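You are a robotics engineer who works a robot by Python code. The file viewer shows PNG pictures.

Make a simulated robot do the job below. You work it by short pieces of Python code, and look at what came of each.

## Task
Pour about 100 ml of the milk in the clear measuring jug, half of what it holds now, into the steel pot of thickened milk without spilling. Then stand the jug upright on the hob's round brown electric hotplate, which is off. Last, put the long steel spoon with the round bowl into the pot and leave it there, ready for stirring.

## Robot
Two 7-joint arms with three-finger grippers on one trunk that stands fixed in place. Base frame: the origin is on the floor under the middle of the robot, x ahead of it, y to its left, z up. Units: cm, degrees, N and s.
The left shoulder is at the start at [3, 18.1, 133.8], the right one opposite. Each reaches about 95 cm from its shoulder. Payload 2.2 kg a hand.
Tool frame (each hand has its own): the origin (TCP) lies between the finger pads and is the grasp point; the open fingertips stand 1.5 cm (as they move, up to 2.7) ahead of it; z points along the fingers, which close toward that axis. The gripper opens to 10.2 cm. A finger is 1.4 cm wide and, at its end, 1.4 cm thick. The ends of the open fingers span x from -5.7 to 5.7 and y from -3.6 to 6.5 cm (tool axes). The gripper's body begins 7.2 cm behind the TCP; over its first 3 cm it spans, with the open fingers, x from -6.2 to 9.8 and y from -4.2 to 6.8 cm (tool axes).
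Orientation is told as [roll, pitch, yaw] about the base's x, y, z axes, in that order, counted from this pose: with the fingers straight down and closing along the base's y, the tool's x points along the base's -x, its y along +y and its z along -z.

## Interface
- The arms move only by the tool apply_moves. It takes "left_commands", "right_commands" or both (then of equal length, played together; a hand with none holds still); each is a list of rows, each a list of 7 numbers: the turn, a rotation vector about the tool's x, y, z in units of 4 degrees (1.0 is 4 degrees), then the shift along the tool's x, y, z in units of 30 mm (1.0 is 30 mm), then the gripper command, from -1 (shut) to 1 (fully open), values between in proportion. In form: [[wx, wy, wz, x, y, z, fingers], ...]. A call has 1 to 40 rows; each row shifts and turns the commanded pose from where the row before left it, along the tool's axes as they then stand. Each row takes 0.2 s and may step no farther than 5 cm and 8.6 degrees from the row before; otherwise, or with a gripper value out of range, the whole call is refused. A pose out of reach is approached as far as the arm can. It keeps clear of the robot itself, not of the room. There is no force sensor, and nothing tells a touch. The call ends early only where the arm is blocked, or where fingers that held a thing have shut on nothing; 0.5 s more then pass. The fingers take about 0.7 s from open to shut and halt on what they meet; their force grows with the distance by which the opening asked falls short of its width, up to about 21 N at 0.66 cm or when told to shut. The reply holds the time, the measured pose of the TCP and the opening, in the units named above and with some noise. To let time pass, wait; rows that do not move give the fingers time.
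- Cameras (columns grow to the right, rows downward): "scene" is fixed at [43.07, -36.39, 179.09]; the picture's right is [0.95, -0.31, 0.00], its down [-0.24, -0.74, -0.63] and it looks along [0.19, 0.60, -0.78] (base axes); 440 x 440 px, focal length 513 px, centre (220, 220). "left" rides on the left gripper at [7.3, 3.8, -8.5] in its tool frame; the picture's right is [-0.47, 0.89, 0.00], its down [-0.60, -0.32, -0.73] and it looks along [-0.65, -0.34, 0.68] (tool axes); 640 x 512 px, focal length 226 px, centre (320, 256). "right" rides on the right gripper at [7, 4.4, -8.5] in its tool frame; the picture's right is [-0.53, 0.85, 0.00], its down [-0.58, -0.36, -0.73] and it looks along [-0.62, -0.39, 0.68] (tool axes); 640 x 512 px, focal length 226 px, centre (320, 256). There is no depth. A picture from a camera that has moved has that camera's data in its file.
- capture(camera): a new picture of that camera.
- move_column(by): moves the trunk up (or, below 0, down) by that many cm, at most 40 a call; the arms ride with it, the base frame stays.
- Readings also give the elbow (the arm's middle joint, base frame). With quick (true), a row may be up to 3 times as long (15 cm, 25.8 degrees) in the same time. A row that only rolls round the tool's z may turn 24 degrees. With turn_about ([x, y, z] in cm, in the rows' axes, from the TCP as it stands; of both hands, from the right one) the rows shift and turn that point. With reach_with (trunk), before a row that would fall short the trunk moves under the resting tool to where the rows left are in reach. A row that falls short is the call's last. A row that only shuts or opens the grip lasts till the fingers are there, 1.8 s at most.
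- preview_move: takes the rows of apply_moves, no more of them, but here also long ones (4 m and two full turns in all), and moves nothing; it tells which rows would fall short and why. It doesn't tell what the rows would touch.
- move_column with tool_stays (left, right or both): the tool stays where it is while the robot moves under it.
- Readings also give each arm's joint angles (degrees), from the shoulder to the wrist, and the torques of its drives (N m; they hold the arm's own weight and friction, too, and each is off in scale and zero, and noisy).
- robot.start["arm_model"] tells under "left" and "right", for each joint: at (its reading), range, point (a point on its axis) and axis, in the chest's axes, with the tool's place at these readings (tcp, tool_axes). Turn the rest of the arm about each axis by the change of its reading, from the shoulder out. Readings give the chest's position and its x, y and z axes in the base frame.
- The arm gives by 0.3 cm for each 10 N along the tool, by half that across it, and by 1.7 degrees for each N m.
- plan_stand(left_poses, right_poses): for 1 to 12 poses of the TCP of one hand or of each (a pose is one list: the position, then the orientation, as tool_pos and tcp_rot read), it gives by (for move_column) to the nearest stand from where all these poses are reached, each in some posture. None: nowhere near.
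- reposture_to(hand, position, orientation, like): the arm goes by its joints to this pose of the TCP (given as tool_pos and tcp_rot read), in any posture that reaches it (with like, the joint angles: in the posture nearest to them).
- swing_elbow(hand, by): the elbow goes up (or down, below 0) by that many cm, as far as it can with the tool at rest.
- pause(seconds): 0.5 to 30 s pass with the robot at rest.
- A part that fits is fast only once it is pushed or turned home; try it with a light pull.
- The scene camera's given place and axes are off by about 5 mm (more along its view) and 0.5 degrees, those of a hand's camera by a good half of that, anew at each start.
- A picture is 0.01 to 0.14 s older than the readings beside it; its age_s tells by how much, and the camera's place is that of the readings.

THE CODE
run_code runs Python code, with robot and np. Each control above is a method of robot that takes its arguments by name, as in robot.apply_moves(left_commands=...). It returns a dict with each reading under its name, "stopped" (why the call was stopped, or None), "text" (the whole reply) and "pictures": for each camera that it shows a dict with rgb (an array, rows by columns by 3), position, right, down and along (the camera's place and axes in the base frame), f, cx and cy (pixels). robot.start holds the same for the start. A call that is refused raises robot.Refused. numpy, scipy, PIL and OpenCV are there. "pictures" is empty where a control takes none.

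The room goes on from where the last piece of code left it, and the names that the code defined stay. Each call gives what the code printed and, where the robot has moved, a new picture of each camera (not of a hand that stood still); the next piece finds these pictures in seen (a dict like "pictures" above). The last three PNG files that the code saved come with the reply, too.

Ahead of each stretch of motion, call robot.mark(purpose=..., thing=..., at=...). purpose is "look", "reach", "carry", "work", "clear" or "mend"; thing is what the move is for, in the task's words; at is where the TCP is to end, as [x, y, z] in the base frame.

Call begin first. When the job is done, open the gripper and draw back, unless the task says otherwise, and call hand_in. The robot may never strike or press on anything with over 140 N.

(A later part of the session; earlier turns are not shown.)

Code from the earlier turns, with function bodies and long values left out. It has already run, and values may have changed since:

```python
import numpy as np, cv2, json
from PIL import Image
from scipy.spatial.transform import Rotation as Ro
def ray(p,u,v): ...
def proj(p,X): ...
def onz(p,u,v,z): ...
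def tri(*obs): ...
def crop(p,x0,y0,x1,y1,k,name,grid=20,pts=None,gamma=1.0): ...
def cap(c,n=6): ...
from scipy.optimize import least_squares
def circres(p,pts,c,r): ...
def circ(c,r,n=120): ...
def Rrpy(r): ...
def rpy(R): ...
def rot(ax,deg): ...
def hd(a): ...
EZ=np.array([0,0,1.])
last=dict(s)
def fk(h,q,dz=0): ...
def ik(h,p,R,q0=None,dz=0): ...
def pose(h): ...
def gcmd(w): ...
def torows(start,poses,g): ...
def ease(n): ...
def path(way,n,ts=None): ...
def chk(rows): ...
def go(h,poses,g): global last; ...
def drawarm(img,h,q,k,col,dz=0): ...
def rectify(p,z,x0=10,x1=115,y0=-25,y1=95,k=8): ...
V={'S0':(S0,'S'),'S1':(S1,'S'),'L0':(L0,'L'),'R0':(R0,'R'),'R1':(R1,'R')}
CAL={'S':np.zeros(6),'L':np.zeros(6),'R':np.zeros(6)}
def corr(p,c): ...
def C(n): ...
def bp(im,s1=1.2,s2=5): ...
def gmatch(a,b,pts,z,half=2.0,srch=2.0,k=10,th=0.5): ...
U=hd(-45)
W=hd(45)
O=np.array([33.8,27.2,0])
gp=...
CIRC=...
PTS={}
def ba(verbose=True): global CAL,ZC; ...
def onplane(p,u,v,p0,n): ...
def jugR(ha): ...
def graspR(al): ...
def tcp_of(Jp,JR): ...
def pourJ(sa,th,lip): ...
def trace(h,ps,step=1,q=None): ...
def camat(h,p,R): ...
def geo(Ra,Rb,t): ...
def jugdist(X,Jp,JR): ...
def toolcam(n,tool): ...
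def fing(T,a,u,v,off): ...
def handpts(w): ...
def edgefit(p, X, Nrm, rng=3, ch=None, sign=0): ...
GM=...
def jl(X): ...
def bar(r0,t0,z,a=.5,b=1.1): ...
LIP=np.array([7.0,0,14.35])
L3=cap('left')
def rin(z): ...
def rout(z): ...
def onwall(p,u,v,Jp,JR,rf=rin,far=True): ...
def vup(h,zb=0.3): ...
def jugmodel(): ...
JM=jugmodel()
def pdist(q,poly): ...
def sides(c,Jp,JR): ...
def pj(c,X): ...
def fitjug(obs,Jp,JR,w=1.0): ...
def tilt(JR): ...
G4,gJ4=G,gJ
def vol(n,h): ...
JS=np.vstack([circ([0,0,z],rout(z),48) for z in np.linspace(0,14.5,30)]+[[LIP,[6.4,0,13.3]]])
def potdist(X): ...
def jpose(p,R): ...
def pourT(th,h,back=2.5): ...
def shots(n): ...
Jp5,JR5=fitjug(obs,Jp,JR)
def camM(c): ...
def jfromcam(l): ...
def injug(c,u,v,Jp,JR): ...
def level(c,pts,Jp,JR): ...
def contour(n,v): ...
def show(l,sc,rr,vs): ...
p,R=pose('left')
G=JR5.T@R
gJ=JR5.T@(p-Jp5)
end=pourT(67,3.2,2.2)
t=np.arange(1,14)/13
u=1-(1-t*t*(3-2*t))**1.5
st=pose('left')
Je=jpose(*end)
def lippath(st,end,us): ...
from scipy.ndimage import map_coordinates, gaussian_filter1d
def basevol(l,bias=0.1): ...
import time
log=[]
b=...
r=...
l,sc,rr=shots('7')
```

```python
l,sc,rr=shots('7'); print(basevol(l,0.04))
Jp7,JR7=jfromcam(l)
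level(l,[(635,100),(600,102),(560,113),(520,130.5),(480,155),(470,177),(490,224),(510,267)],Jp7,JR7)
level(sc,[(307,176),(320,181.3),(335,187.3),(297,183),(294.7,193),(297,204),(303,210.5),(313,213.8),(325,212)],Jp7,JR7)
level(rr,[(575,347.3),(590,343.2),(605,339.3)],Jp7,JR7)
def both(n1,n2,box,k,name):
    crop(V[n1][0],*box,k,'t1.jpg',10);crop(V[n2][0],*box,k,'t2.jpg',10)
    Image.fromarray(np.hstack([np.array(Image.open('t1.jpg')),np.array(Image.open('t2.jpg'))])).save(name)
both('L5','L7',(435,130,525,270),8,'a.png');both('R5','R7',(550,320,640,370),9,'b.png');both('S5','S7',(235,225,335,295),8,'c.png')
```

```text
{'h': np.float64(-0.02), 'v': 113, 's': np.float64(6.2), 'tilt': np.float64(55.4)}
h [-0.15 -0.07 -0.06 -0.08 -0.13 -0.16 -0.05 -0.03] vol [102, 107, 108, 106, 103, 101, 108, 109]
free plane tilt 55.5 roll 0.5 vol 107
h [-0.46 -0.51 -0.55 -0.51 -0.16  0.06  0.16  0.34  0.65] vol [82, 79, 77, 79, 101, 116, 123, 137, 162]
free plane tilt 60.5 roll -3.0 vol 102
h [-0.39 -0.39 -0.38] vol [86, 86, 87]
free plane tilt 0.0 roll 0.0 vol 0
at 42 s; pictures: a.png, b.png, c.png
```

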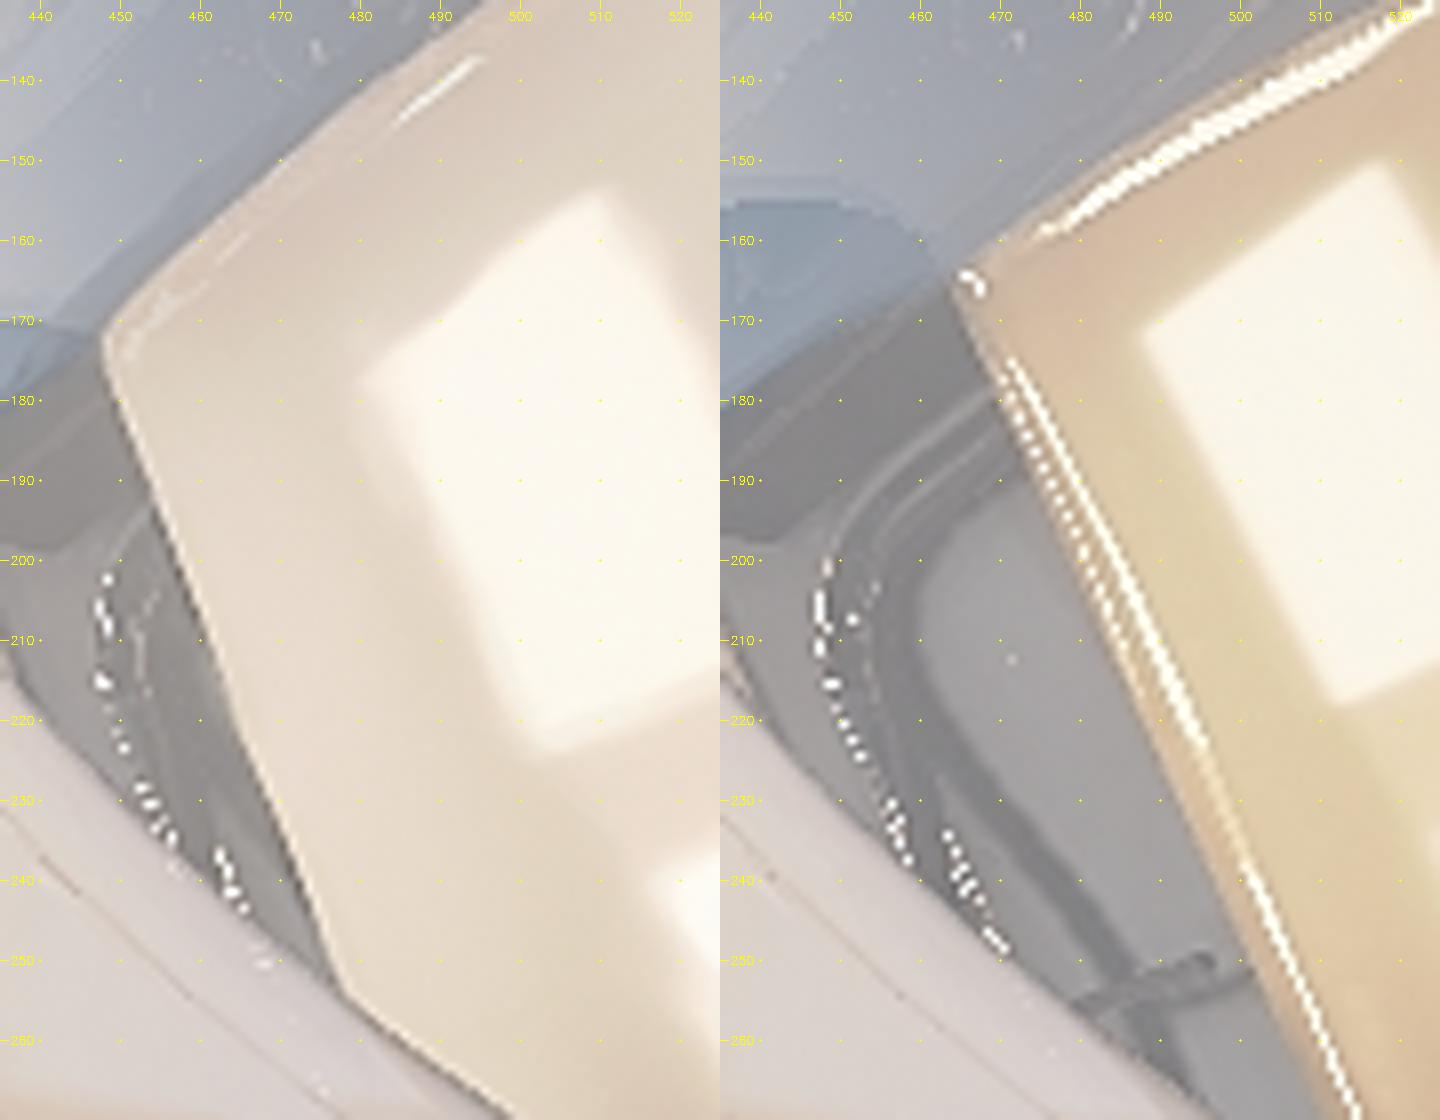

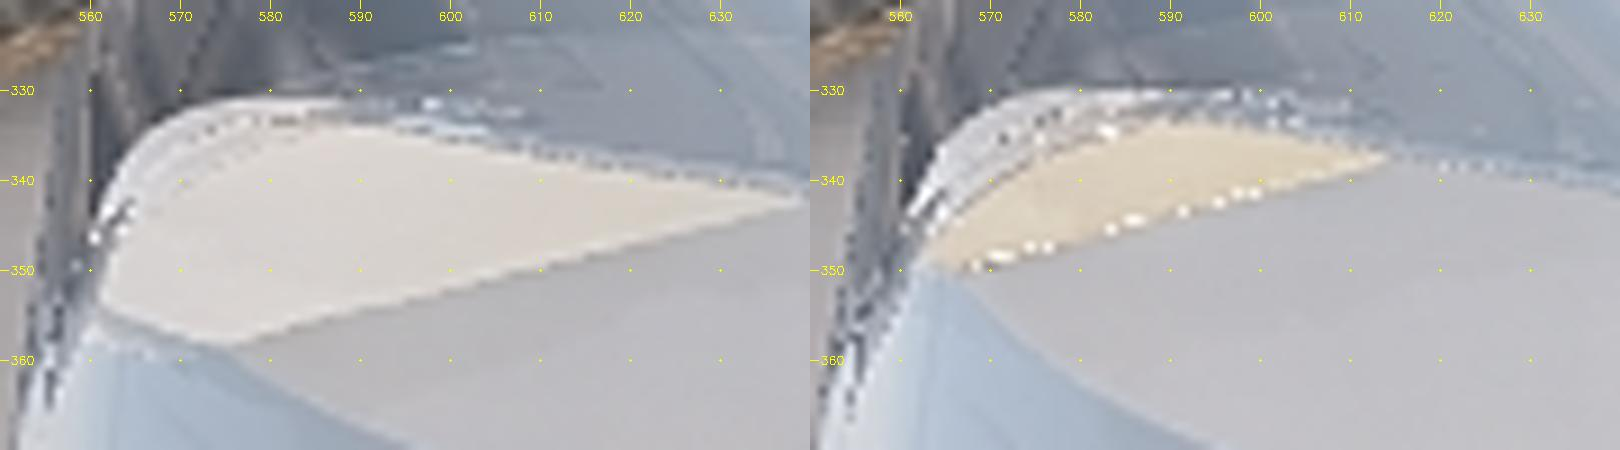

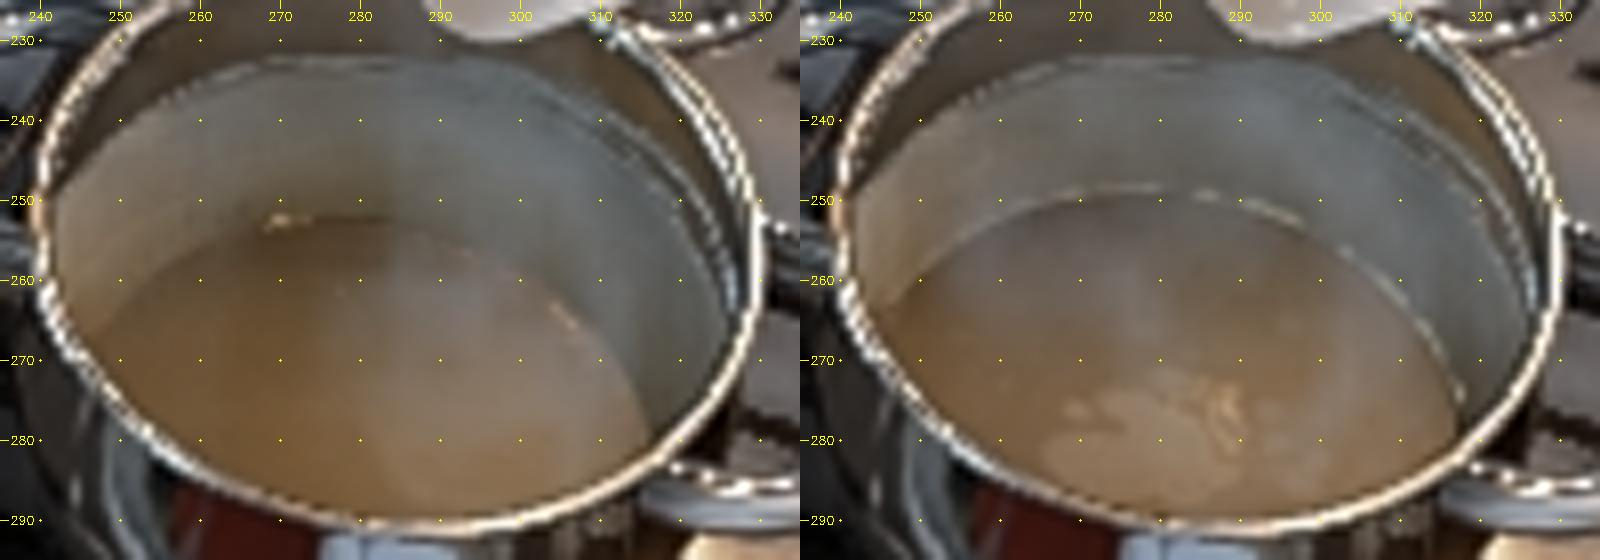

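```python
V['L3']=(L3,'L')
for a,b in (('L1','L2'),('L1','L3'),('L1','L4'),('L2','L4')):
    m=gmatch(a,b,gp,ZC,srch=0.6,th=0.75); print(a,b,len(m),np.median([x[4][2:4] for x in m],0) if m else ''); GM+=m
PTS['platec'].update({'L2':(272,89),'L4':(301,164)})
CIRC['plate']['obs']['L4']=[(259,175),(263,153),(276,133),(295,120),(315,116.5),(338,125),(350,143),(350,163),(268,203)]
CIRC['plate']['obs']['L2']=[(250,54),(270,39),(295,32),(315,38),(326,55),(325,80),(313,108),(290,135),(262,148),(243,144)]
CAL0=dict(CAL); ba()
PL=CIRC['plate']['x0']; POT=CIRC['pot']['x0']
G5,gJ5=G,gJ
G=geo(G4,G5,.3); gJ=.7*gJ4+.3*gJ5
for sa in (250,258):
    end=tcp_of(PL[:3]+[0,0,1.5],rot(EZ,sa)); st=pose('left')
    way=[st,(np.array([79.5,33,120.5]),geo(st[1],end[1],.55)),(end[0]+[1,-2.5,7],geo(st[1],end[1],.96)),end]
    ps=path(way,22); trace('left',ps+[(end[0]-[0,0,2],end[1])],3)
    print([round(float(potdist(jpose(*x)[0]+JS@jpose(*x)[1].T).min()),1) for x in ps]);print([round(float((jpose(*x)[0]+JS@jpose(*x)[1].T)[:,2].min()),1) for x in ps])
    rows=torows(st,ps+[(end[0]-[0,0,2],end[1])],-1);print(chk(rows)); print(robot.preview_move(left_commands=rows)['text'])
```

```text
L1 L2 15 [0.09 0.05]
L1 L3 9 [0.42 0.08]
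L1 L4 18 [0.28 0.16]
L2 L4 17 [0.13 0.12]
{'S': array([ 0.07, -0.31,  0.78,  0.26, -0.18, -0.02]), 'L': array([-0.14, -0.1 ,  0.5 ,  0.43,  0.16, -0.5 ]), 'R': array([-0.15,  0.27, -0.21, -0.05, -0.15, -0.16])} zc 89.90069272550515 0.1563901780801575 med 0.15438473158553734 circ rms 0.15981158120652544 [-0.54  0.28  0.39  0.34 -0.15 -0.45  0.12  1.88 -0.08  0.08 -0.57  0.65  1.63 -0.35]
pot [ 69.77  10.73 105.4    7.89] [0.11 0.07 0.16 0.03]
jbase [45.6  48.37 89.95  5.02] [0.13 0.1  0.3  0.1 ]
jrim [ 45.7   48.29 104.4    5.96] [0.1  0.07 0.17 0.04]
plate [69.02 43.51 91.98  7.28] [0.1  0.06 0.17 0.03]
milk [45.67 48.3  93.35  4.88] [0.13 0.08 0.48 0.14]
hobFL [33.58 27.41 89.95]
platec [68.91 43.48 92.16]
0 [ 81.6  21.9 120.7] q [ 12.  36.  35.  58. 118.  25. -29.] 0.0 elb [ 33.  30. 148.] v1 wr [ 61.  29. 128.] v21
3 [ 81.2  24.4 120.7] q [ 14.  41.  20.  69. 118.  25. -21.] 0.0 elb [ 33.  32. 150.] v3 wr [ 61.  31. 129.] v22
6 [ 80.3  29.3 120.6] q [ 17.  41.  17.  69. 103.  23.   6.] 0.0 elb [ 32.  34. 150.] v3 wr [ 61.  36. 130.] v25
9 [ 78.7  36.  120. ] q [23. 40. 17. 65. 83. 25. 37.] 0.0 elb [ 31.  36. 150.] v4 wr [ 60.  42. 131.] v29
12 [ 75.8  44.  115.9] q [31. 43. 18. 58. 71. 32. 57.] 0.0 elb [ 30.  40. 146.] v6 wr [ 57.  51. 127.] v33
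15 [ 73.4  49.8 110.3] q [38. 50. 19. 49. 65. 38. 66.] 0.0 elb [ 30.  42. 141.] v8 wr [ 55.  56. 122.] v36
18 [ 72.5  52.1 105.1] q [41. 57. 19. 41. 63. 41. 68.] 0.0 elb [ 30.  43. 136.] v8 wr [ 54.  59. 117.] v37
21 [ 72.2  52.7 102.7] q [42. 61. 20. 36. 62. 42. 69.] 0.0 elb [ 30.  43. 134.] v8 wr [ 54.  60. 115.] v37
22 [ 72.2  52.7 100.7] q [42. 64. 19. 33. 62. 43. 69.] 0.0 elb [ 30.  43. 132.] v8 wr [ 54.  60. 113.] v37
[1.8, 1.9, 2.2, 2.5, 2.9, 3.5, 4.2, 5.1, 6.3, 7.5, 8.9, 10.5, 11.7, 12.8, 13.8, 14.7, 15.4, 15.9, 16.2, 16.1, 16.1, 16.0]
[103.3, 103.4, 103.5, 103.7, 104.0, 104.4, 104.9, 105.5, 106.1, 106.3, 106.1, 105.5, 104.5, 103.3, 101.9, 100.5, 99.1, 97.4, 95.8, 94.6, 93.8, 93.5]
rows 23 max turn 5.3 max step 3.3
every row is in reach
0 [ 81.6  21.9 120.7] q [ 12.  36.  35.  58. 118.  25. -29.] 0.0 elb [ 33.  30. 148.] v1 wr [ 61.  29. 128.] v21
3 [ 81.3  24.4 120.7] q [ 13.  41.  21.  69. 122.  25. -25.] 0.0 elb [ 33.  31. 150.] v3 wr [ 61.  31. 129.] v22
6 [ 80.4  29.3 120.6] q [ 17.  40.  18.  70. 115.  22.  -4.] 0.0 elb [ 32.  33. 150.] v3 wr [ 60.  35. 130.] v24
9 [ 78.6  36.  120. ] q [22. 39. 17. 69. 99. 22. 24.] 0.0 elb [ 31.  36. 150.] v4 wr [ 59.  41. 130.] v27
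12 [ 75.   44.1 116. ] q [30. 40. 18. 66. 86. 26. 45.] 0.0 elb [ 29.  39. 148.] v5 wr [ 56.  48. 127.] v30
15 [ 72.2  50.  110.5] q [37. 45. 19. 60. 80. 30. 55.] 0.0 elb [ 29.  42. 144.] v7 wr [ 53.  54. 123.] v33
18 [ 71.2  52.5 105.2] q [40. 52. 19. 53. 78. 33. 57.] 0.0 elb [ 29.  43. 139.] v8 wr [ 52.  57. 117.] v34
21 [ 70.9  53.1 102.7] q [42. 55. 20. 49. 77. 34. 58.] 0.0 elb [ 29.  44. 137.] v8 wr [ 52.  57. 115.] v34
22 [ 70.9  53.1 100.7] q [42. 58. 20. 47. 77. 34. 57.] 0.0 elb [ 29.  44. 135.] v8 wr [ 52.  57. 113.] v34
[1.8, 1.9, 2.2, 2.5, 3.0, 3.5, 4.2, 5.1, 6.2, 7.4, 8.8, 10.3, 11.6, 12.7, 13.7, 14.6, 15.3, 15.8, 16.1, 16.0, 15.9, 15.9]
[103.3, 103.4, 103.5, 103.7, 104.0, 104.4, 104.9, 105.5, 106.1, 106.4, 106.2, 105.5, 104.6, 103.4, 102.0, 100.6, 99.2, 97.5, 95.9, 94.6, 93.8, 93.5]
rows 23 max turn 5.6 max step 3.4
every row is in reach
at 42 s; pictures: scene
```

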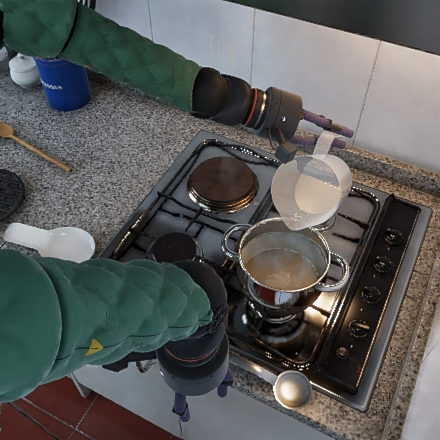

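```python
PLC=np.array([68.95,43.5,92.1]); SP=254
end=tcp_of(PLC+[0,0,1.5],rot(EZ,SP)); st=pose('left')
way=[st,(np.array([79.5,33,120.5]),geo(st[1],end[1],.55)),(end[0]+[1,-2.5,7],geo(st[1],end[1],.96)),end]
robot.mark(purpose='carry',thing='jug, onto the round brown electric hotplate',at=(end[0]-[0,0,1.5]).round(1).tolist())
r=go('left',path(way,22),-1)
l,sc,rr=shots('8')
Jp,JR=jfromcam(l);print(Jp,tilt(JR)); print(jpose(*pose('left'))[0],tilt(jpose(*pose('left'))[1]))
X=Jp+np.vstack([contour(JR[2],v) for v in (200,100)]+[JM[:240]])@JR.T
crop(l,340,0,640,380,3,'a.png',20,pts=pj(l,X))
crop(sc,160,70,290,220,7,'b.png',10,pts=pj(sc,Jp+JM@JR.T))
```

```text
rows 22 max turn 5.5 max step 3.3
stopped in row 11 (left hand): the arm was blocked; the commanded pose is now the measured one {'time_s': 44.6, 'left_tool_pos': [79.64, 32.44, 120.54], 'left_tcp_rot': [-43.4, 53.3, 114.0], 'left_width': 1.39, 'left_joint angles': [19.3, 35.0, 27.8, 61.7, 96.8, 21.8, 20.3], 'left_joint torques': [-8.06, -26.27, -17.4, -9.41, 0.65, 1.55, 0.15], 'left_elbow': [30.29, 34.35, 149.75], "left joints allow a turn about the tool's z of": [240.0, -160.0], 'chest position': [0.66, 0.1, 133.63]}
[ 78.06  27.81 107.92] (np.float64(26.463081474635242), np.float64(4.024041650322389), np.float64(239.9060266368715))
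[ 77.98  27.94 108.02] (np.float64(26.461638244291848), np.float64(3.4432347096390674), np.float64(238.9077271648552))
at 46 s; pictures: scene, left, a.png, b.png
```

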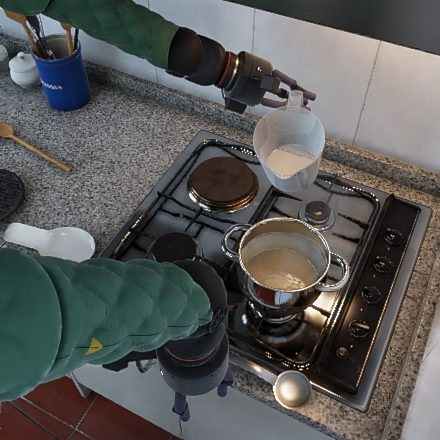

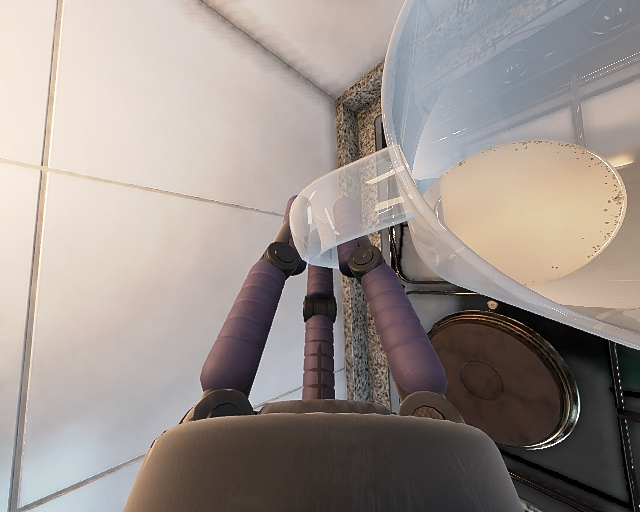

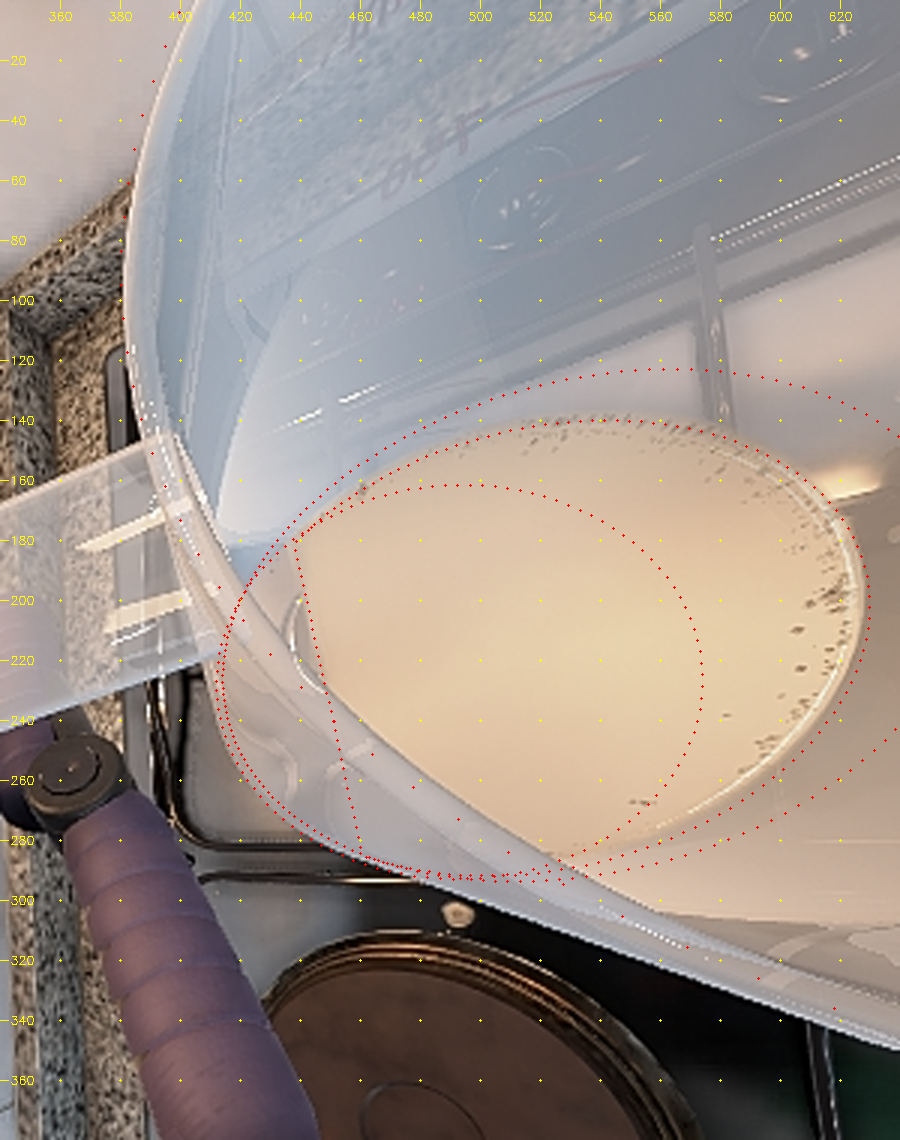

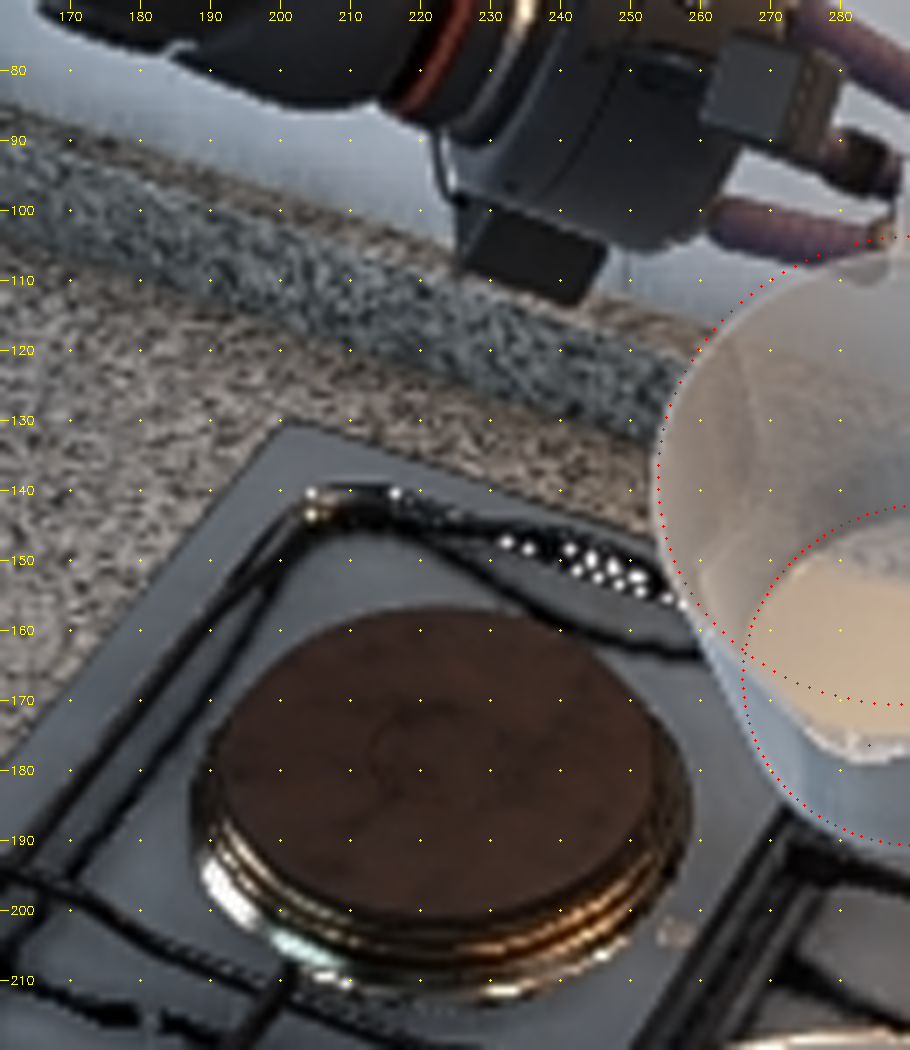

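```python
print(r['text'])
LG=corr(log[-1],CAL['L'])
crop(LG,0,100,240,512,3,'a.png',20); crop(C('L7'),0,140,120,512,3,'b.png',20)
c6,c7=C('L6'),C('L7')
print(tri((c6,150,229),(c7,66,217)),tri((c6,111,209),(c7,7,184)),tri((c6,160,410),(c7,51,457)))
for u,v in ((160,440),(155,300)): print('at wall',onplane(c6,u,v,O+57.5*W,W))
for z in (146,148,150,152,155): print(z,[((onz(sc,u,v,z)-O)@W).round(1) for u,v in ((255,9),(380,41))])
P,_=fk('left',last['left_joint angles']); print(np.c_[(P-O)@U,(P-O)@W,P[:,2]])
ps=path(way,22)
for i in (7,8,9,10):
    q,e=ik('left',*ps[i]);P,_=fk('left',q);print(i,ps[i][0],q.round(),np.c_[(P-O)@U,(P-O)@W,P[:,2]][3:6].round(1).tolist())
```

```text
time_s: 44.6
left_tool_pos: [79.64, 32.44, 120.54]
left_tcp_rot: [-43.4, 53.3, 114.0]
left_width: 1.39
left_joint angles: [19.3, 35.0, 27.8, 61.7, 96.8, 21.8, 20.3]
left_joint torques: [-8.06, -26.27, -17.4, -9.41, 0.65, 1.55, 0.15]
left_elbow: [30.29, 34.35, 149.75]
right_tool_pos: [47.9, -10.04, 112.16]
right_tcp_rot: [-0.1, 0.0, 15.8]
right_width: 5.24
right_joint angles: [-10.2, 20.6, 31.6, 96.0, -31.9, 39.8, 20.6]
right_joint torques: [-5.7, -17.35, -12.89, -5.2, -0.05, -0.16, 0.04]
right_elbow: [26.21, -23.14, 159.62]
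left joints allow a turn about the tool's z of: [240.0, -160.0]
trunk travel left (down, up): [-42.2, 11.8]
chest position: [0.66, 0.1, 133.63]
chest axes: [[1.0, 0.0, -0.004], [0.0, 1.0, -0.0009], [0.004, 0.0009, 1.0]]
stopped in row 11 (left hand): the arm was blocked; the commanded pose is now the measured one
(array([112.39,  25.17, 147.92]), [0.02, 0.02]) (array([109.4 ,  20.12, 149.72]), [0.05, 0.05]) (array([ 89.75,  42.26, 145.44]), [0.23, 0.23])
at wall [ 91.06  51.26 150.42]
at wall [106.28  36.04 149.95]
146 [np.float64(17.7), np.float64(17.8)]
148 [np.float64(14.3), np.float64(14.4)]
150 [np.float64(10.9), np.float64(11.0)]
152 [np.float64(7.5), np.float64(7.6)]
155 [np.float64(2.4), np.float64(2.5)]
[[-11.05 -32.03 118.03]
 [-15.1  -27.95 133.76]
 [-13.99 -14.69 146.92]
 [ -7.01   2.88 149.68]
 [ -1.21  12.1  145.43]
 [ 10.67  26.04 130.7 ]
 [ 16.2   29.09 127.68]
 [ 28.71  36.01 120.83]]
7 [ 79.9   31.32 120.55] [ 19.  37.  25.  64. 101.  22.  15.] [[-6.5, 3.1, 149.7], [-0.5, 12.1, 145.3], [11.5, 25.6, 130.3]]
8 [ 79.37  33.5  120.47] [20. 37. 23. 65. 95. 22. 24.] [[-7.4, 3.5, 149.8], [-1.8, 12.8, 145.5], [9.8, 26.8, 130.6]]
9 [ 78.62  35.96 120.  ] [22. 38. 21. 65. 90. 23. 33.] [[-8.4, 4.0, 149.7], [-3.2, 13.5, 145.4], [7.8, 28.0, 130.5]]
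10 [ 77.62  38.65 119.03] [25. 39. 20. 65. 85. 25. 40.] [[-9.6, 4.6, 149.2], [-4.8, 14.3, 144.9], [5.3, 29.3, 129.9]]
at 46 s; pictures: a.png, b.png
```

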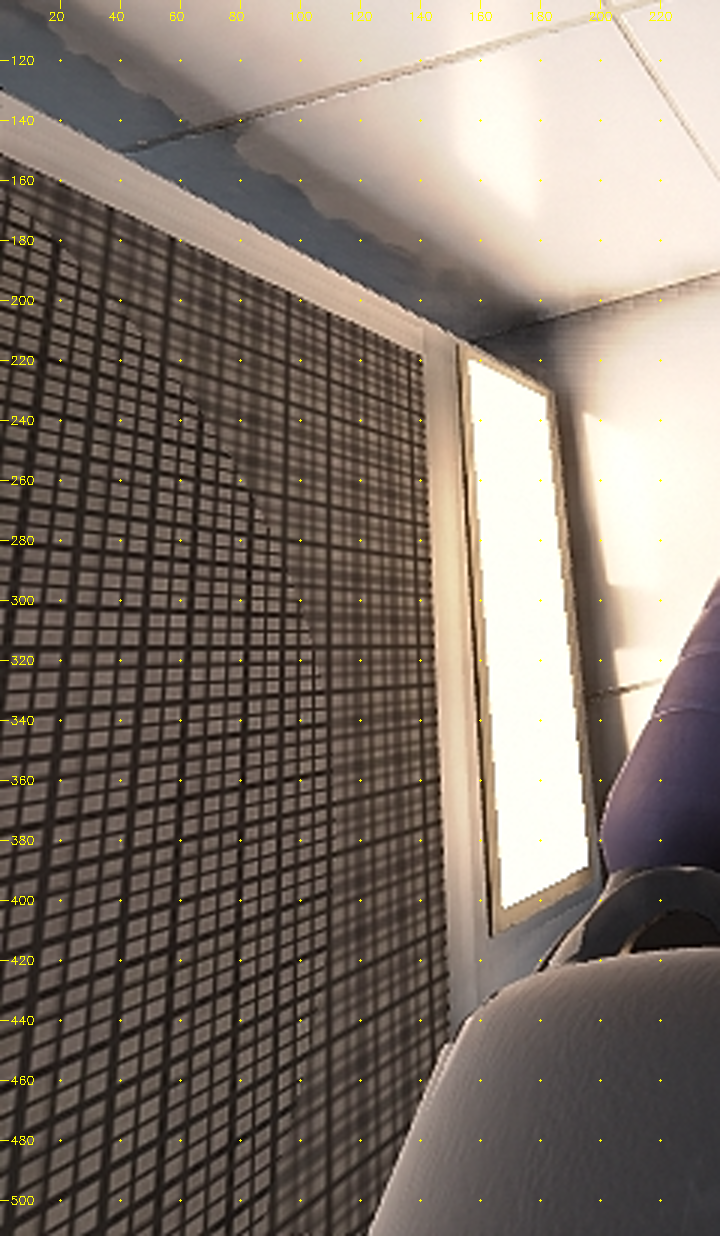

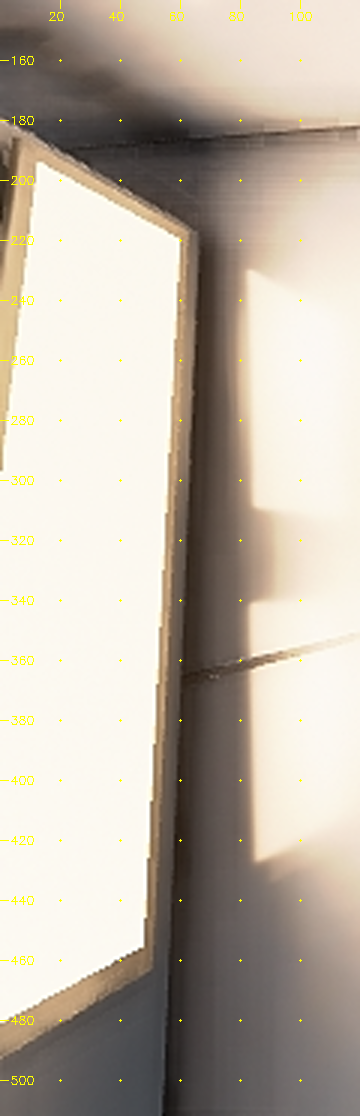

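```python
def ik3(h,p,R,q0,q3,dz=0):
    def f(q):
        P,Q=fk(h,q,dz); return np.r_[P[-1]-p,20*Ro.from_matrix(Q@R.T).as_rotvec(),0.001*(q-q0),0.1*(q[2]-q3)]
    return least_squares(f,q0).x
def hoodd(h,q,dz=0):
    P,_=fk(h,q,dz); X=np.vstack([np.linspace(P[i],P[i+1],12) for i in range(2,7)])
    u,v,z=(X-O)@U,(X-O)@W,X[:,2]
    return np.sqrt(np.maximum(-1-u,0)**2+np.maximum(10.5-v,0)**2+np.maximum(150-z,0)**2).min()
st=pose('left'); q0=np.array(last['left_joint angles']); print('now',hoodd('left',q0),'rows 8-10',[round(hoodd('left',ik3('left',*ps[i],q0,20)),1) for i in (7,8,9)])
way=[st,(np.array([78.5,34,114.5]),geo(st[1],end[1],.15)),(np.array([74.5,44,108]),geo(st[1],end[1],.75)),(end[0]+[.4,-1.2,2.5],geo(st[1],end[1],.99)),end]
ps2=path(way,20)
for dz in (0,-10):
  for q3 in (5,28): print(dz,q3,[round(float(hoodd('left',ik3('left',*x,q0,q3,dz),dz)),1) for x in ps2])
print([round(float(potdist(jpose(*x)[0]+JS@jpose(*x)[1].T).min()),1) for x in ps2]);print([round(float((jpose(*x)[0]+JS@jpose(*x)[1].T)[:,2].min()),1) for x in ps2])
print(robot.preview_move(left_commands=torows(st,ps2,-1))['text'])
```

```text
now 3.9593075148741033 rows 8-10 [np.float64(3.5), np.float64(3.9), np.float64(4.9)]
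0 5 [3.2, 3.5, 4.1, 4.8, 5.6, 6.4, 7.2, 8.2, 9.3, 10.5, 11.7, 12.9, 14.0, 15.2, 16.2, 17.1, 17.8, 18.5, 19.0, 19.2]
0 28 [4.3, 4.7, 5.2, 6.0, 6.8, 7.6, 8.4, 9.3, 10.3, 11.5, 12.7, 13.8, 15.0, 16.2, 17.3, 18.2, 19.0, 19.8, 20.3, 20.5]
-10 5 [7.1, 7.5, 8.0, 8.7, 9.5, 10.1, 10.9, 11.7, 12.6, 13.6, 14.7, 15.7, 16.8, 17.9, 18.8, 19.6, 20.3, 20.9, 21.3, 21.4]
-10 28 [8.3, 8.7, 9.3, 9.9, 10.7, 11.4, 12.1, 12.9, 13.8, 14.7, 15.8, 16.8, 17.9, 19.0, 20.0, 20.8, 21.5, 22.2, 22.6, 22.8]
[5.6, 5.3, 4.8, 4.2, 3.8, 3.6, 3.8, 4.5, 5.7, 7.2, 8.4, 9.7, 11.2, 12.9, 14.4, 15.4, 15.9, 16.0, 16.0, 16.0]
[105.6, 104.9, 103.9, 102.6, 101.3, 100.2, 99.3, 98.6, 98.1, 97.8, 97.5, 97.2, 97.0, 96.9, 96.7, 96.3, 95.5, 94.5, 93.8, 93.6]
every row is in reach
at 46 s; pictures: scene
```

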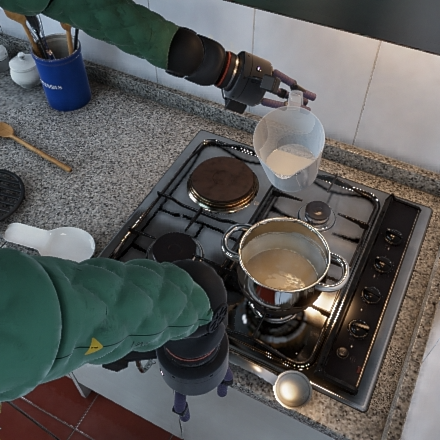

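```python
way[2]=(np.array([74.5,44,109.5]),way[2][1]); way[3]=(end[0]+[.4,-1.2,3.2],way[3][1])
robot.mark(purpose='carry',thing='jug, onto the round brown electric hotplate',at=(end[0]-[0,0,1.5]).round(1).tolist())
r=go('left',path(way,20),-1)
l,sc,rr=shots('9')
Jp,JR=jfromcam(l);print(Jp,tilt(JR)); print(jpose(*pose('left'))[0],tilt(jpose(*pose('left'))[1]))
X=Jp+np.vstack([contour(JR[2],v) for v in (200,100)]+[JM[:240]])@JR.T
crop(l,340,0,640,380,3,'a.png',20,pts=pj(l,X))
crop(sc,160,70,290,220,7,'b.png',10,pts=pj(sc,Jp+JM@JR.T))
```

```text
rows 20 max turn 3.7 max step 2.4
None {'time_s': 50.4, 'left_tool_pos': [71.33, 52.73, 102.58], 'left_tcp_rot': [3.6, 57.4, 167.9], 'left_width': 1.39, 'left_joint angles': [41.6, 59.7, 10.8, 52.6, 73.1, 36.4, 59.1], 'left_joint torques': [-7.5, -29.04, -16.9, -8.74, 1.04, 1.29, 0.23], 'left_elbow': [29.02, 44.3, 137.24], "left joints allow a turn about the tool's z of": [250.0, -110.0], 'chest position': [0.55, 0.22, 133.73]}
code23:26: RuntimeWarning: invalid value encountered in arccos
  def tilt(JR): return np.degrees(np.arccos(JR[2,2])),np.degrees(np.arcsin(JR[2,1])),np.degrees(np.arctan2(JR[1,1],JR[0,1]))%360-90
[68.92 43.2  93.49] (np.float64(nan), np.float64(0.07487004809816393), np.float64(255.27989526480468))
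[68.81 43.28 93.41] (np.float64(0.02898599130761334), np.float64(-0.019923947554562147), np.float64(254.21996344834992))
at 50 s; pictures: scene, left, a.png, b.png
```

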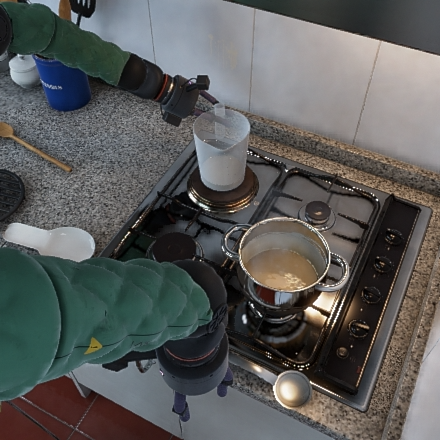

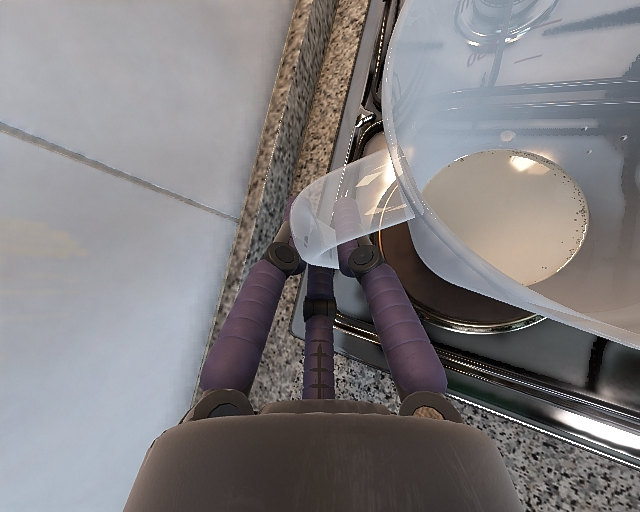

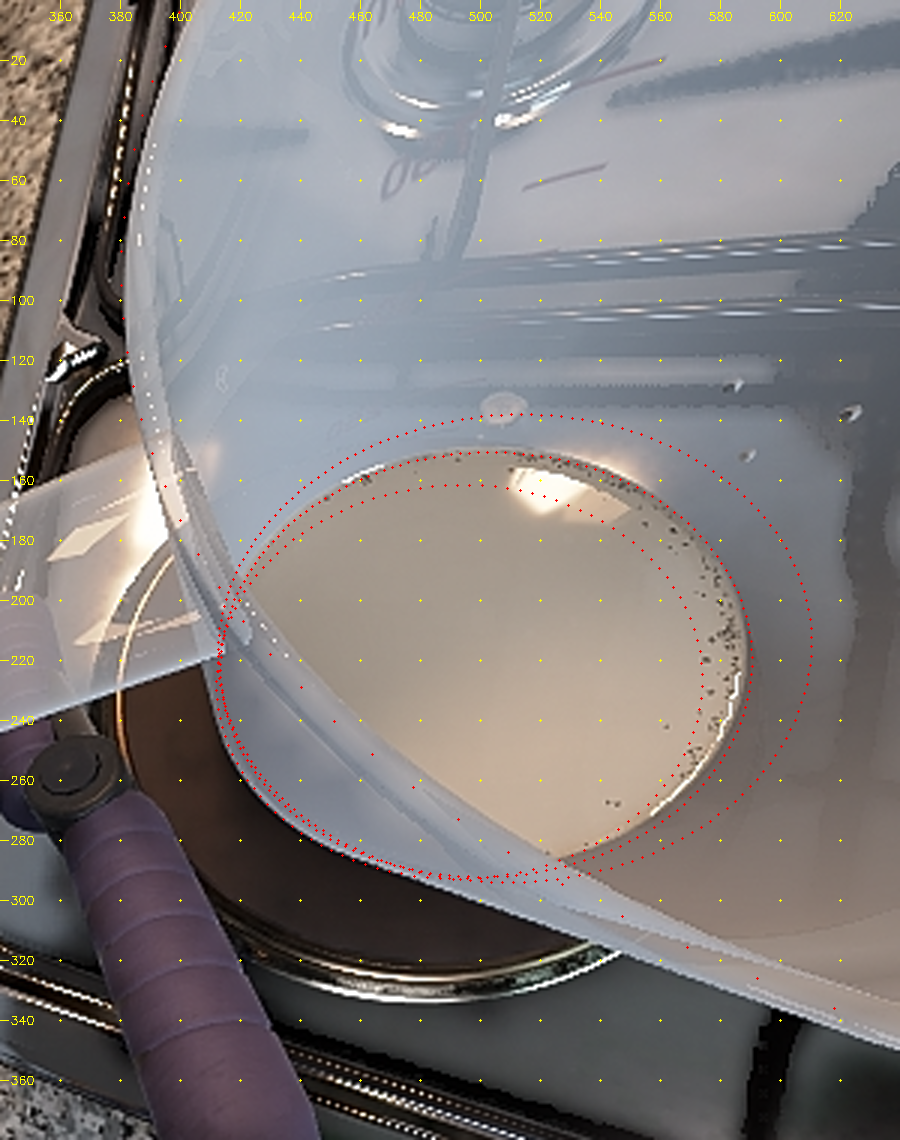

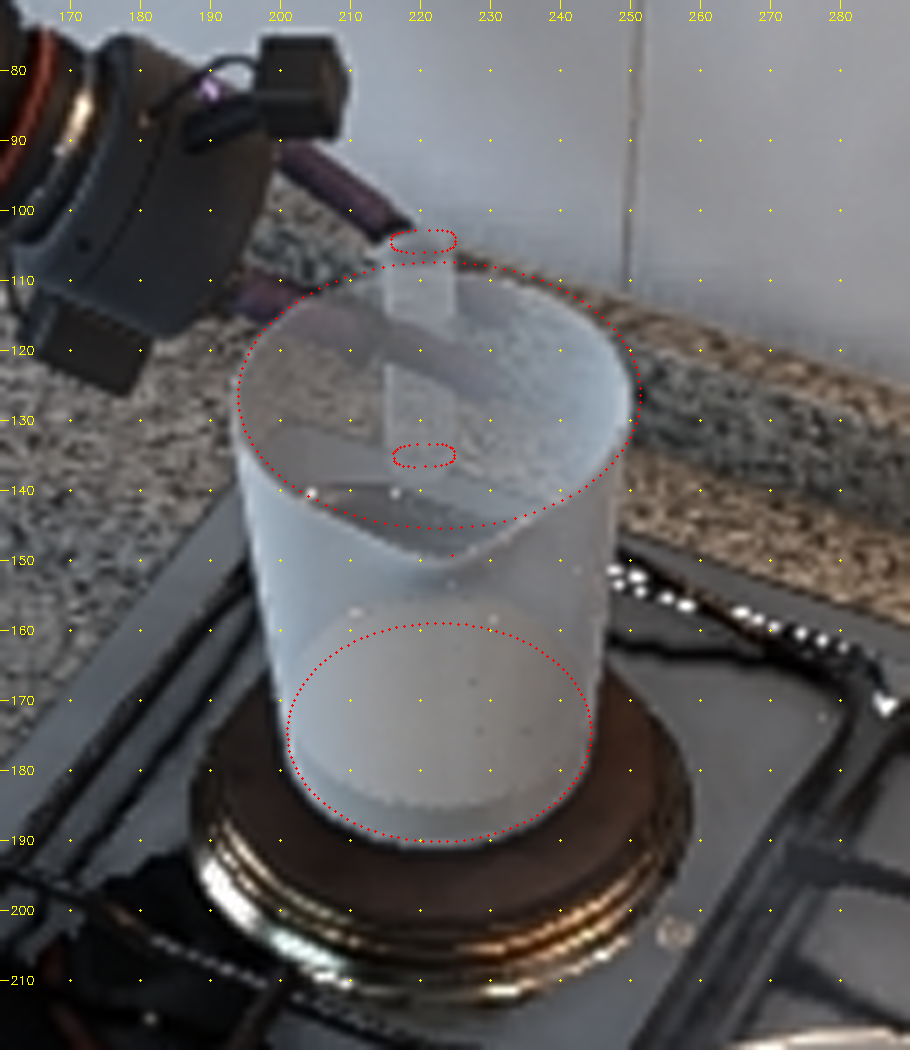

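```python
p,R=pose('left')
r=go('left',path([(p,R),(p+[0.1,0.2,-1.5],R)],5),-1)
l,sc,rr=shots('10')
Jp,JR=jfromcam(l);print(Jp,JR[2])
both('L9','L10',(340,100,640,380),3,'a.png');both('S9','S10',(180,90,270,220),7,'b.png')
```

```text
rows 5 max turn 0.0 max step 0.4
None {'time_s': 51.6, 'left_tool_pos': [71.44, 52.94, 101.47], 'left_tcp_rot': [4.5, 57.2, 168.5], 'left_width': 1.39, 'left_joint angles': [41.8, 62.4, 9.8, 50.4, 72.0, 36.9, 60.6], 'left_joint torques': [-6.12, -27.21, -14.99, -7.41, 0.61, 0.71, -0.12], 'left_elbow': [29.52, 44.17, 136.19], "left joints allow a turn about the tool's z of": [250.0, -110.0], 'chest position': [0.52, 0.2, 133.73]}
[69.07 43.38 92.37] [ 0.01 -0.    1.  ]
at 53 s; pictures: scene, left, a.png, b.png
```

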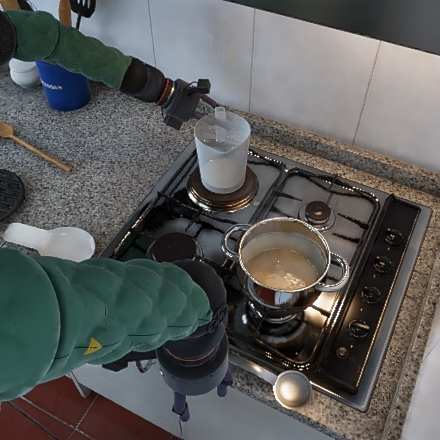

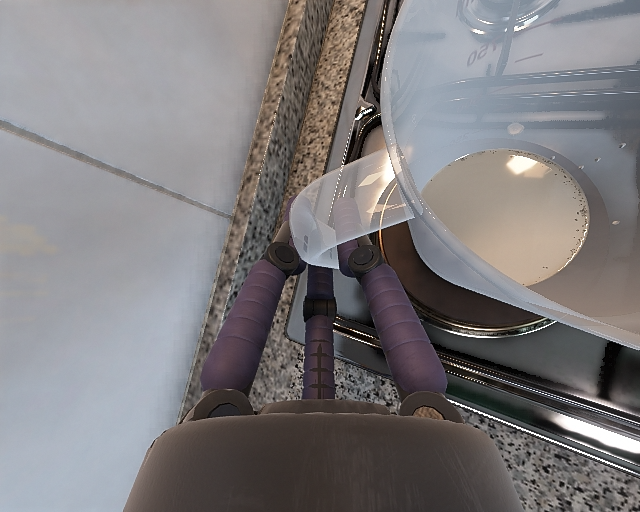

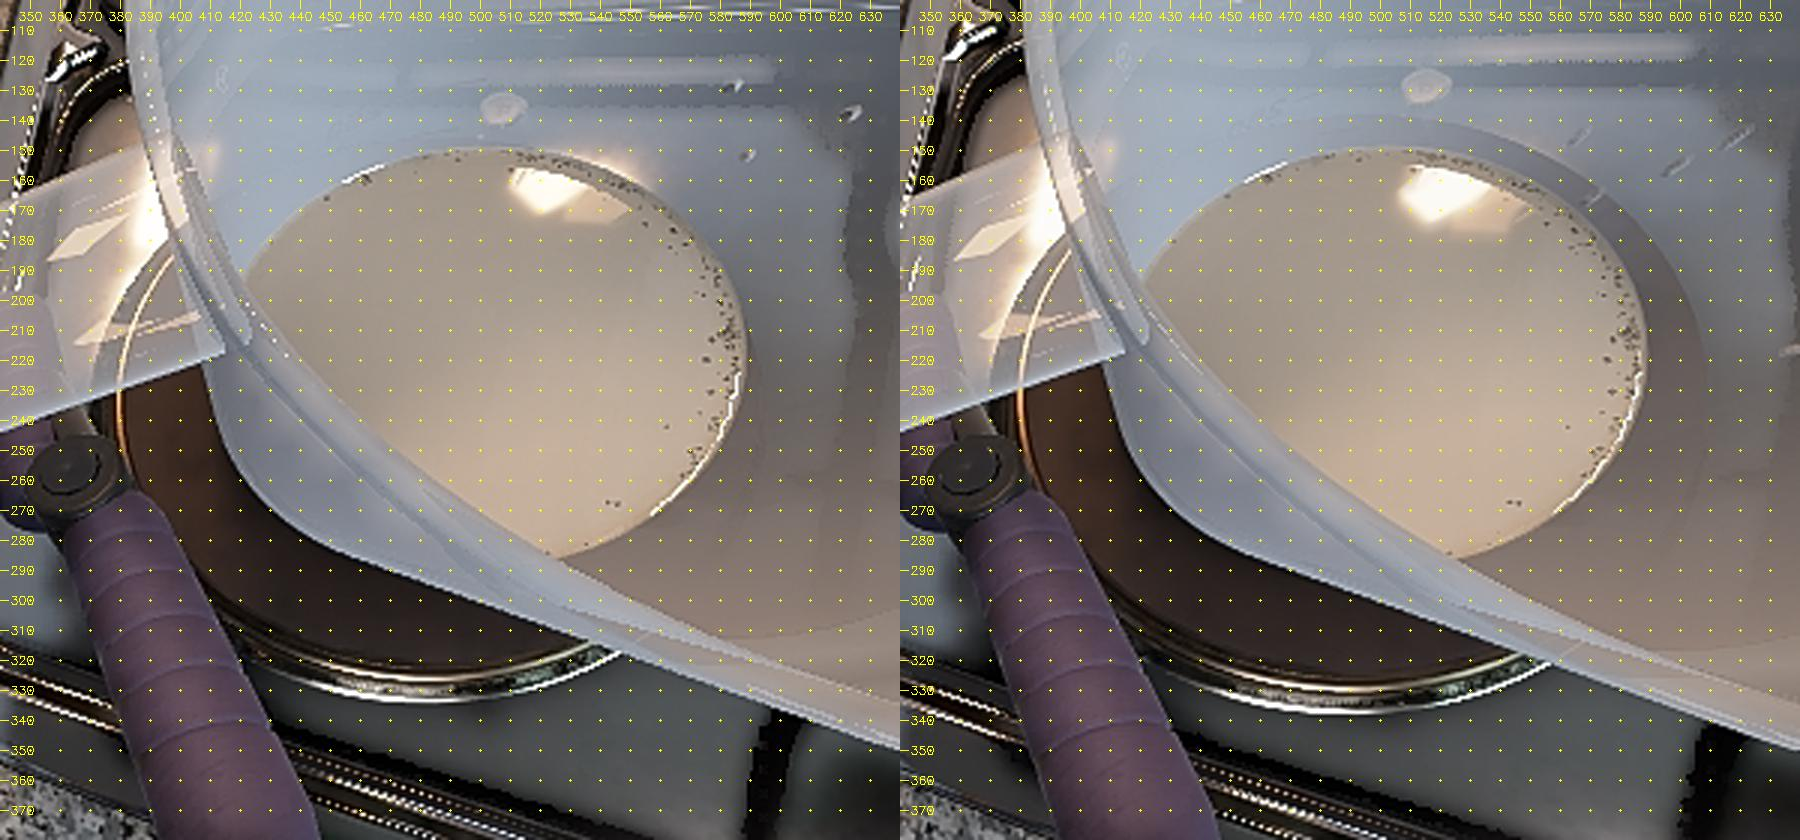

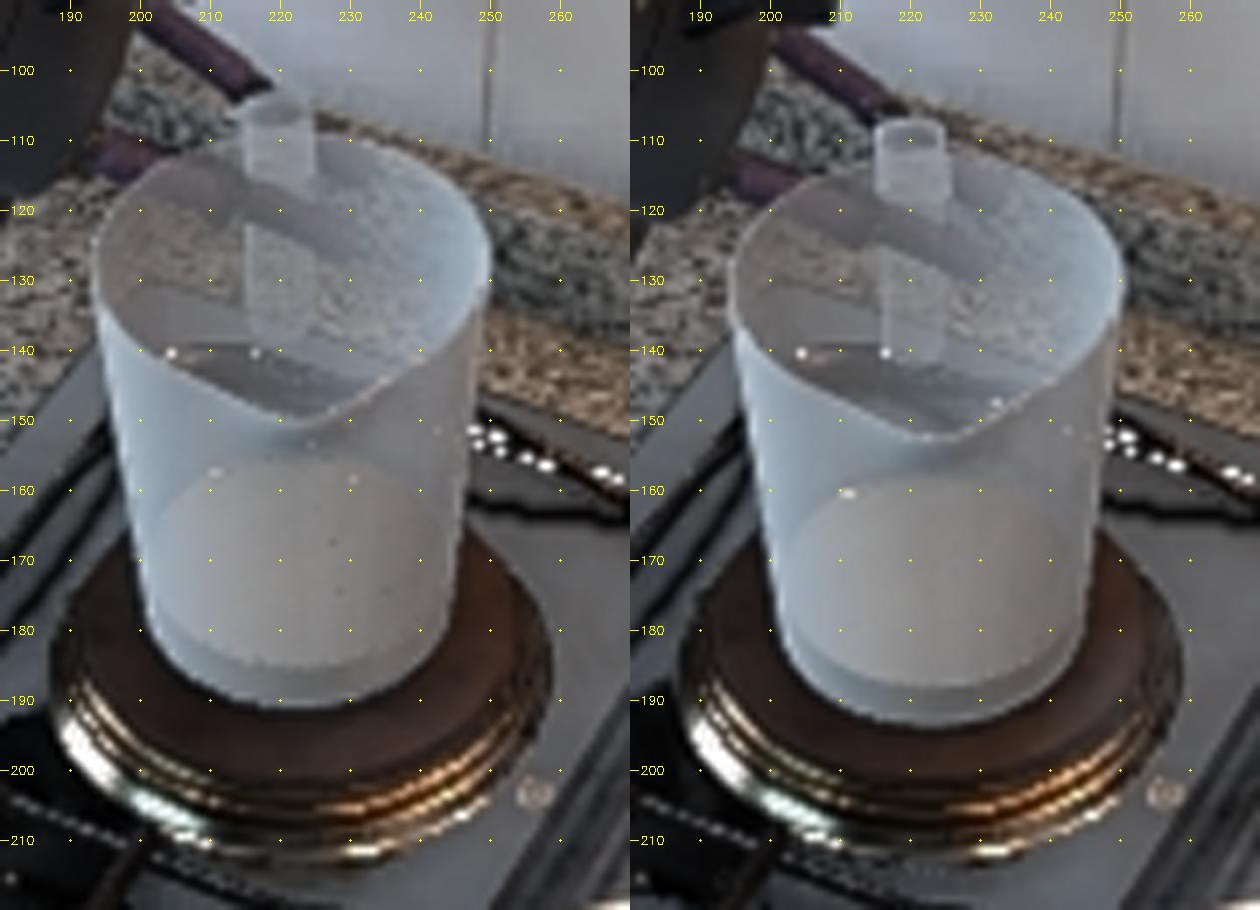

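```python
p,R=pose('left'); eh=hd(SP-180)
ps=[(p+a*eh+[0,0,a*.5],R) for a in (0,0.05,0.15,0.28,0.35)]
fin=ps[-1][0]-13*R[:,2]+0.8*eh
ps+=path([ps[-1],(ps[-1][0]-5.5*R[:,2],R),(fin,R)],9)
print(hoodd('left',ik('left',fin,R)[0]))
robot.mark(purpose='clear',thing='jug',at=fin.round(1).tolist())
r=go('left',ps,[gcmd(2.2),gcmd(3.2)]+[gcmd(3.9)]*12)
l,sc,rr=shots('11')
both('S10','S11',(180,90,270,220),7,'b.png')
crop(rr,330,0,600,270,4,'c.png',20)
```

```text
21.49559163465561
rows 14 max turn 0.0 max step 2.2
None {'time_s': 57.2, 'left_tool_pos': [61.14, 57.03, 108.35], 'left_tcp_rot': [3.3, 57.0, 167.7], 'left_width': 3.71, 'left_joint angles': [49.3, 41.6, 16.7, 68.0, 74.5, 41.3, 51.5], 'left_joint torques': [-5.26, -25.85, -15.07, -7.04, 0.65, 1.06, 0.06], 'left_elbow': [22.67, 47.01, 144.99], "left joints allow a turn about the tool's z of": [240.0, -120.0], 'chest position': [0.44, 0.13, 133.69]}
at 58 s; pictures: scene, left, b.png, c.png
```

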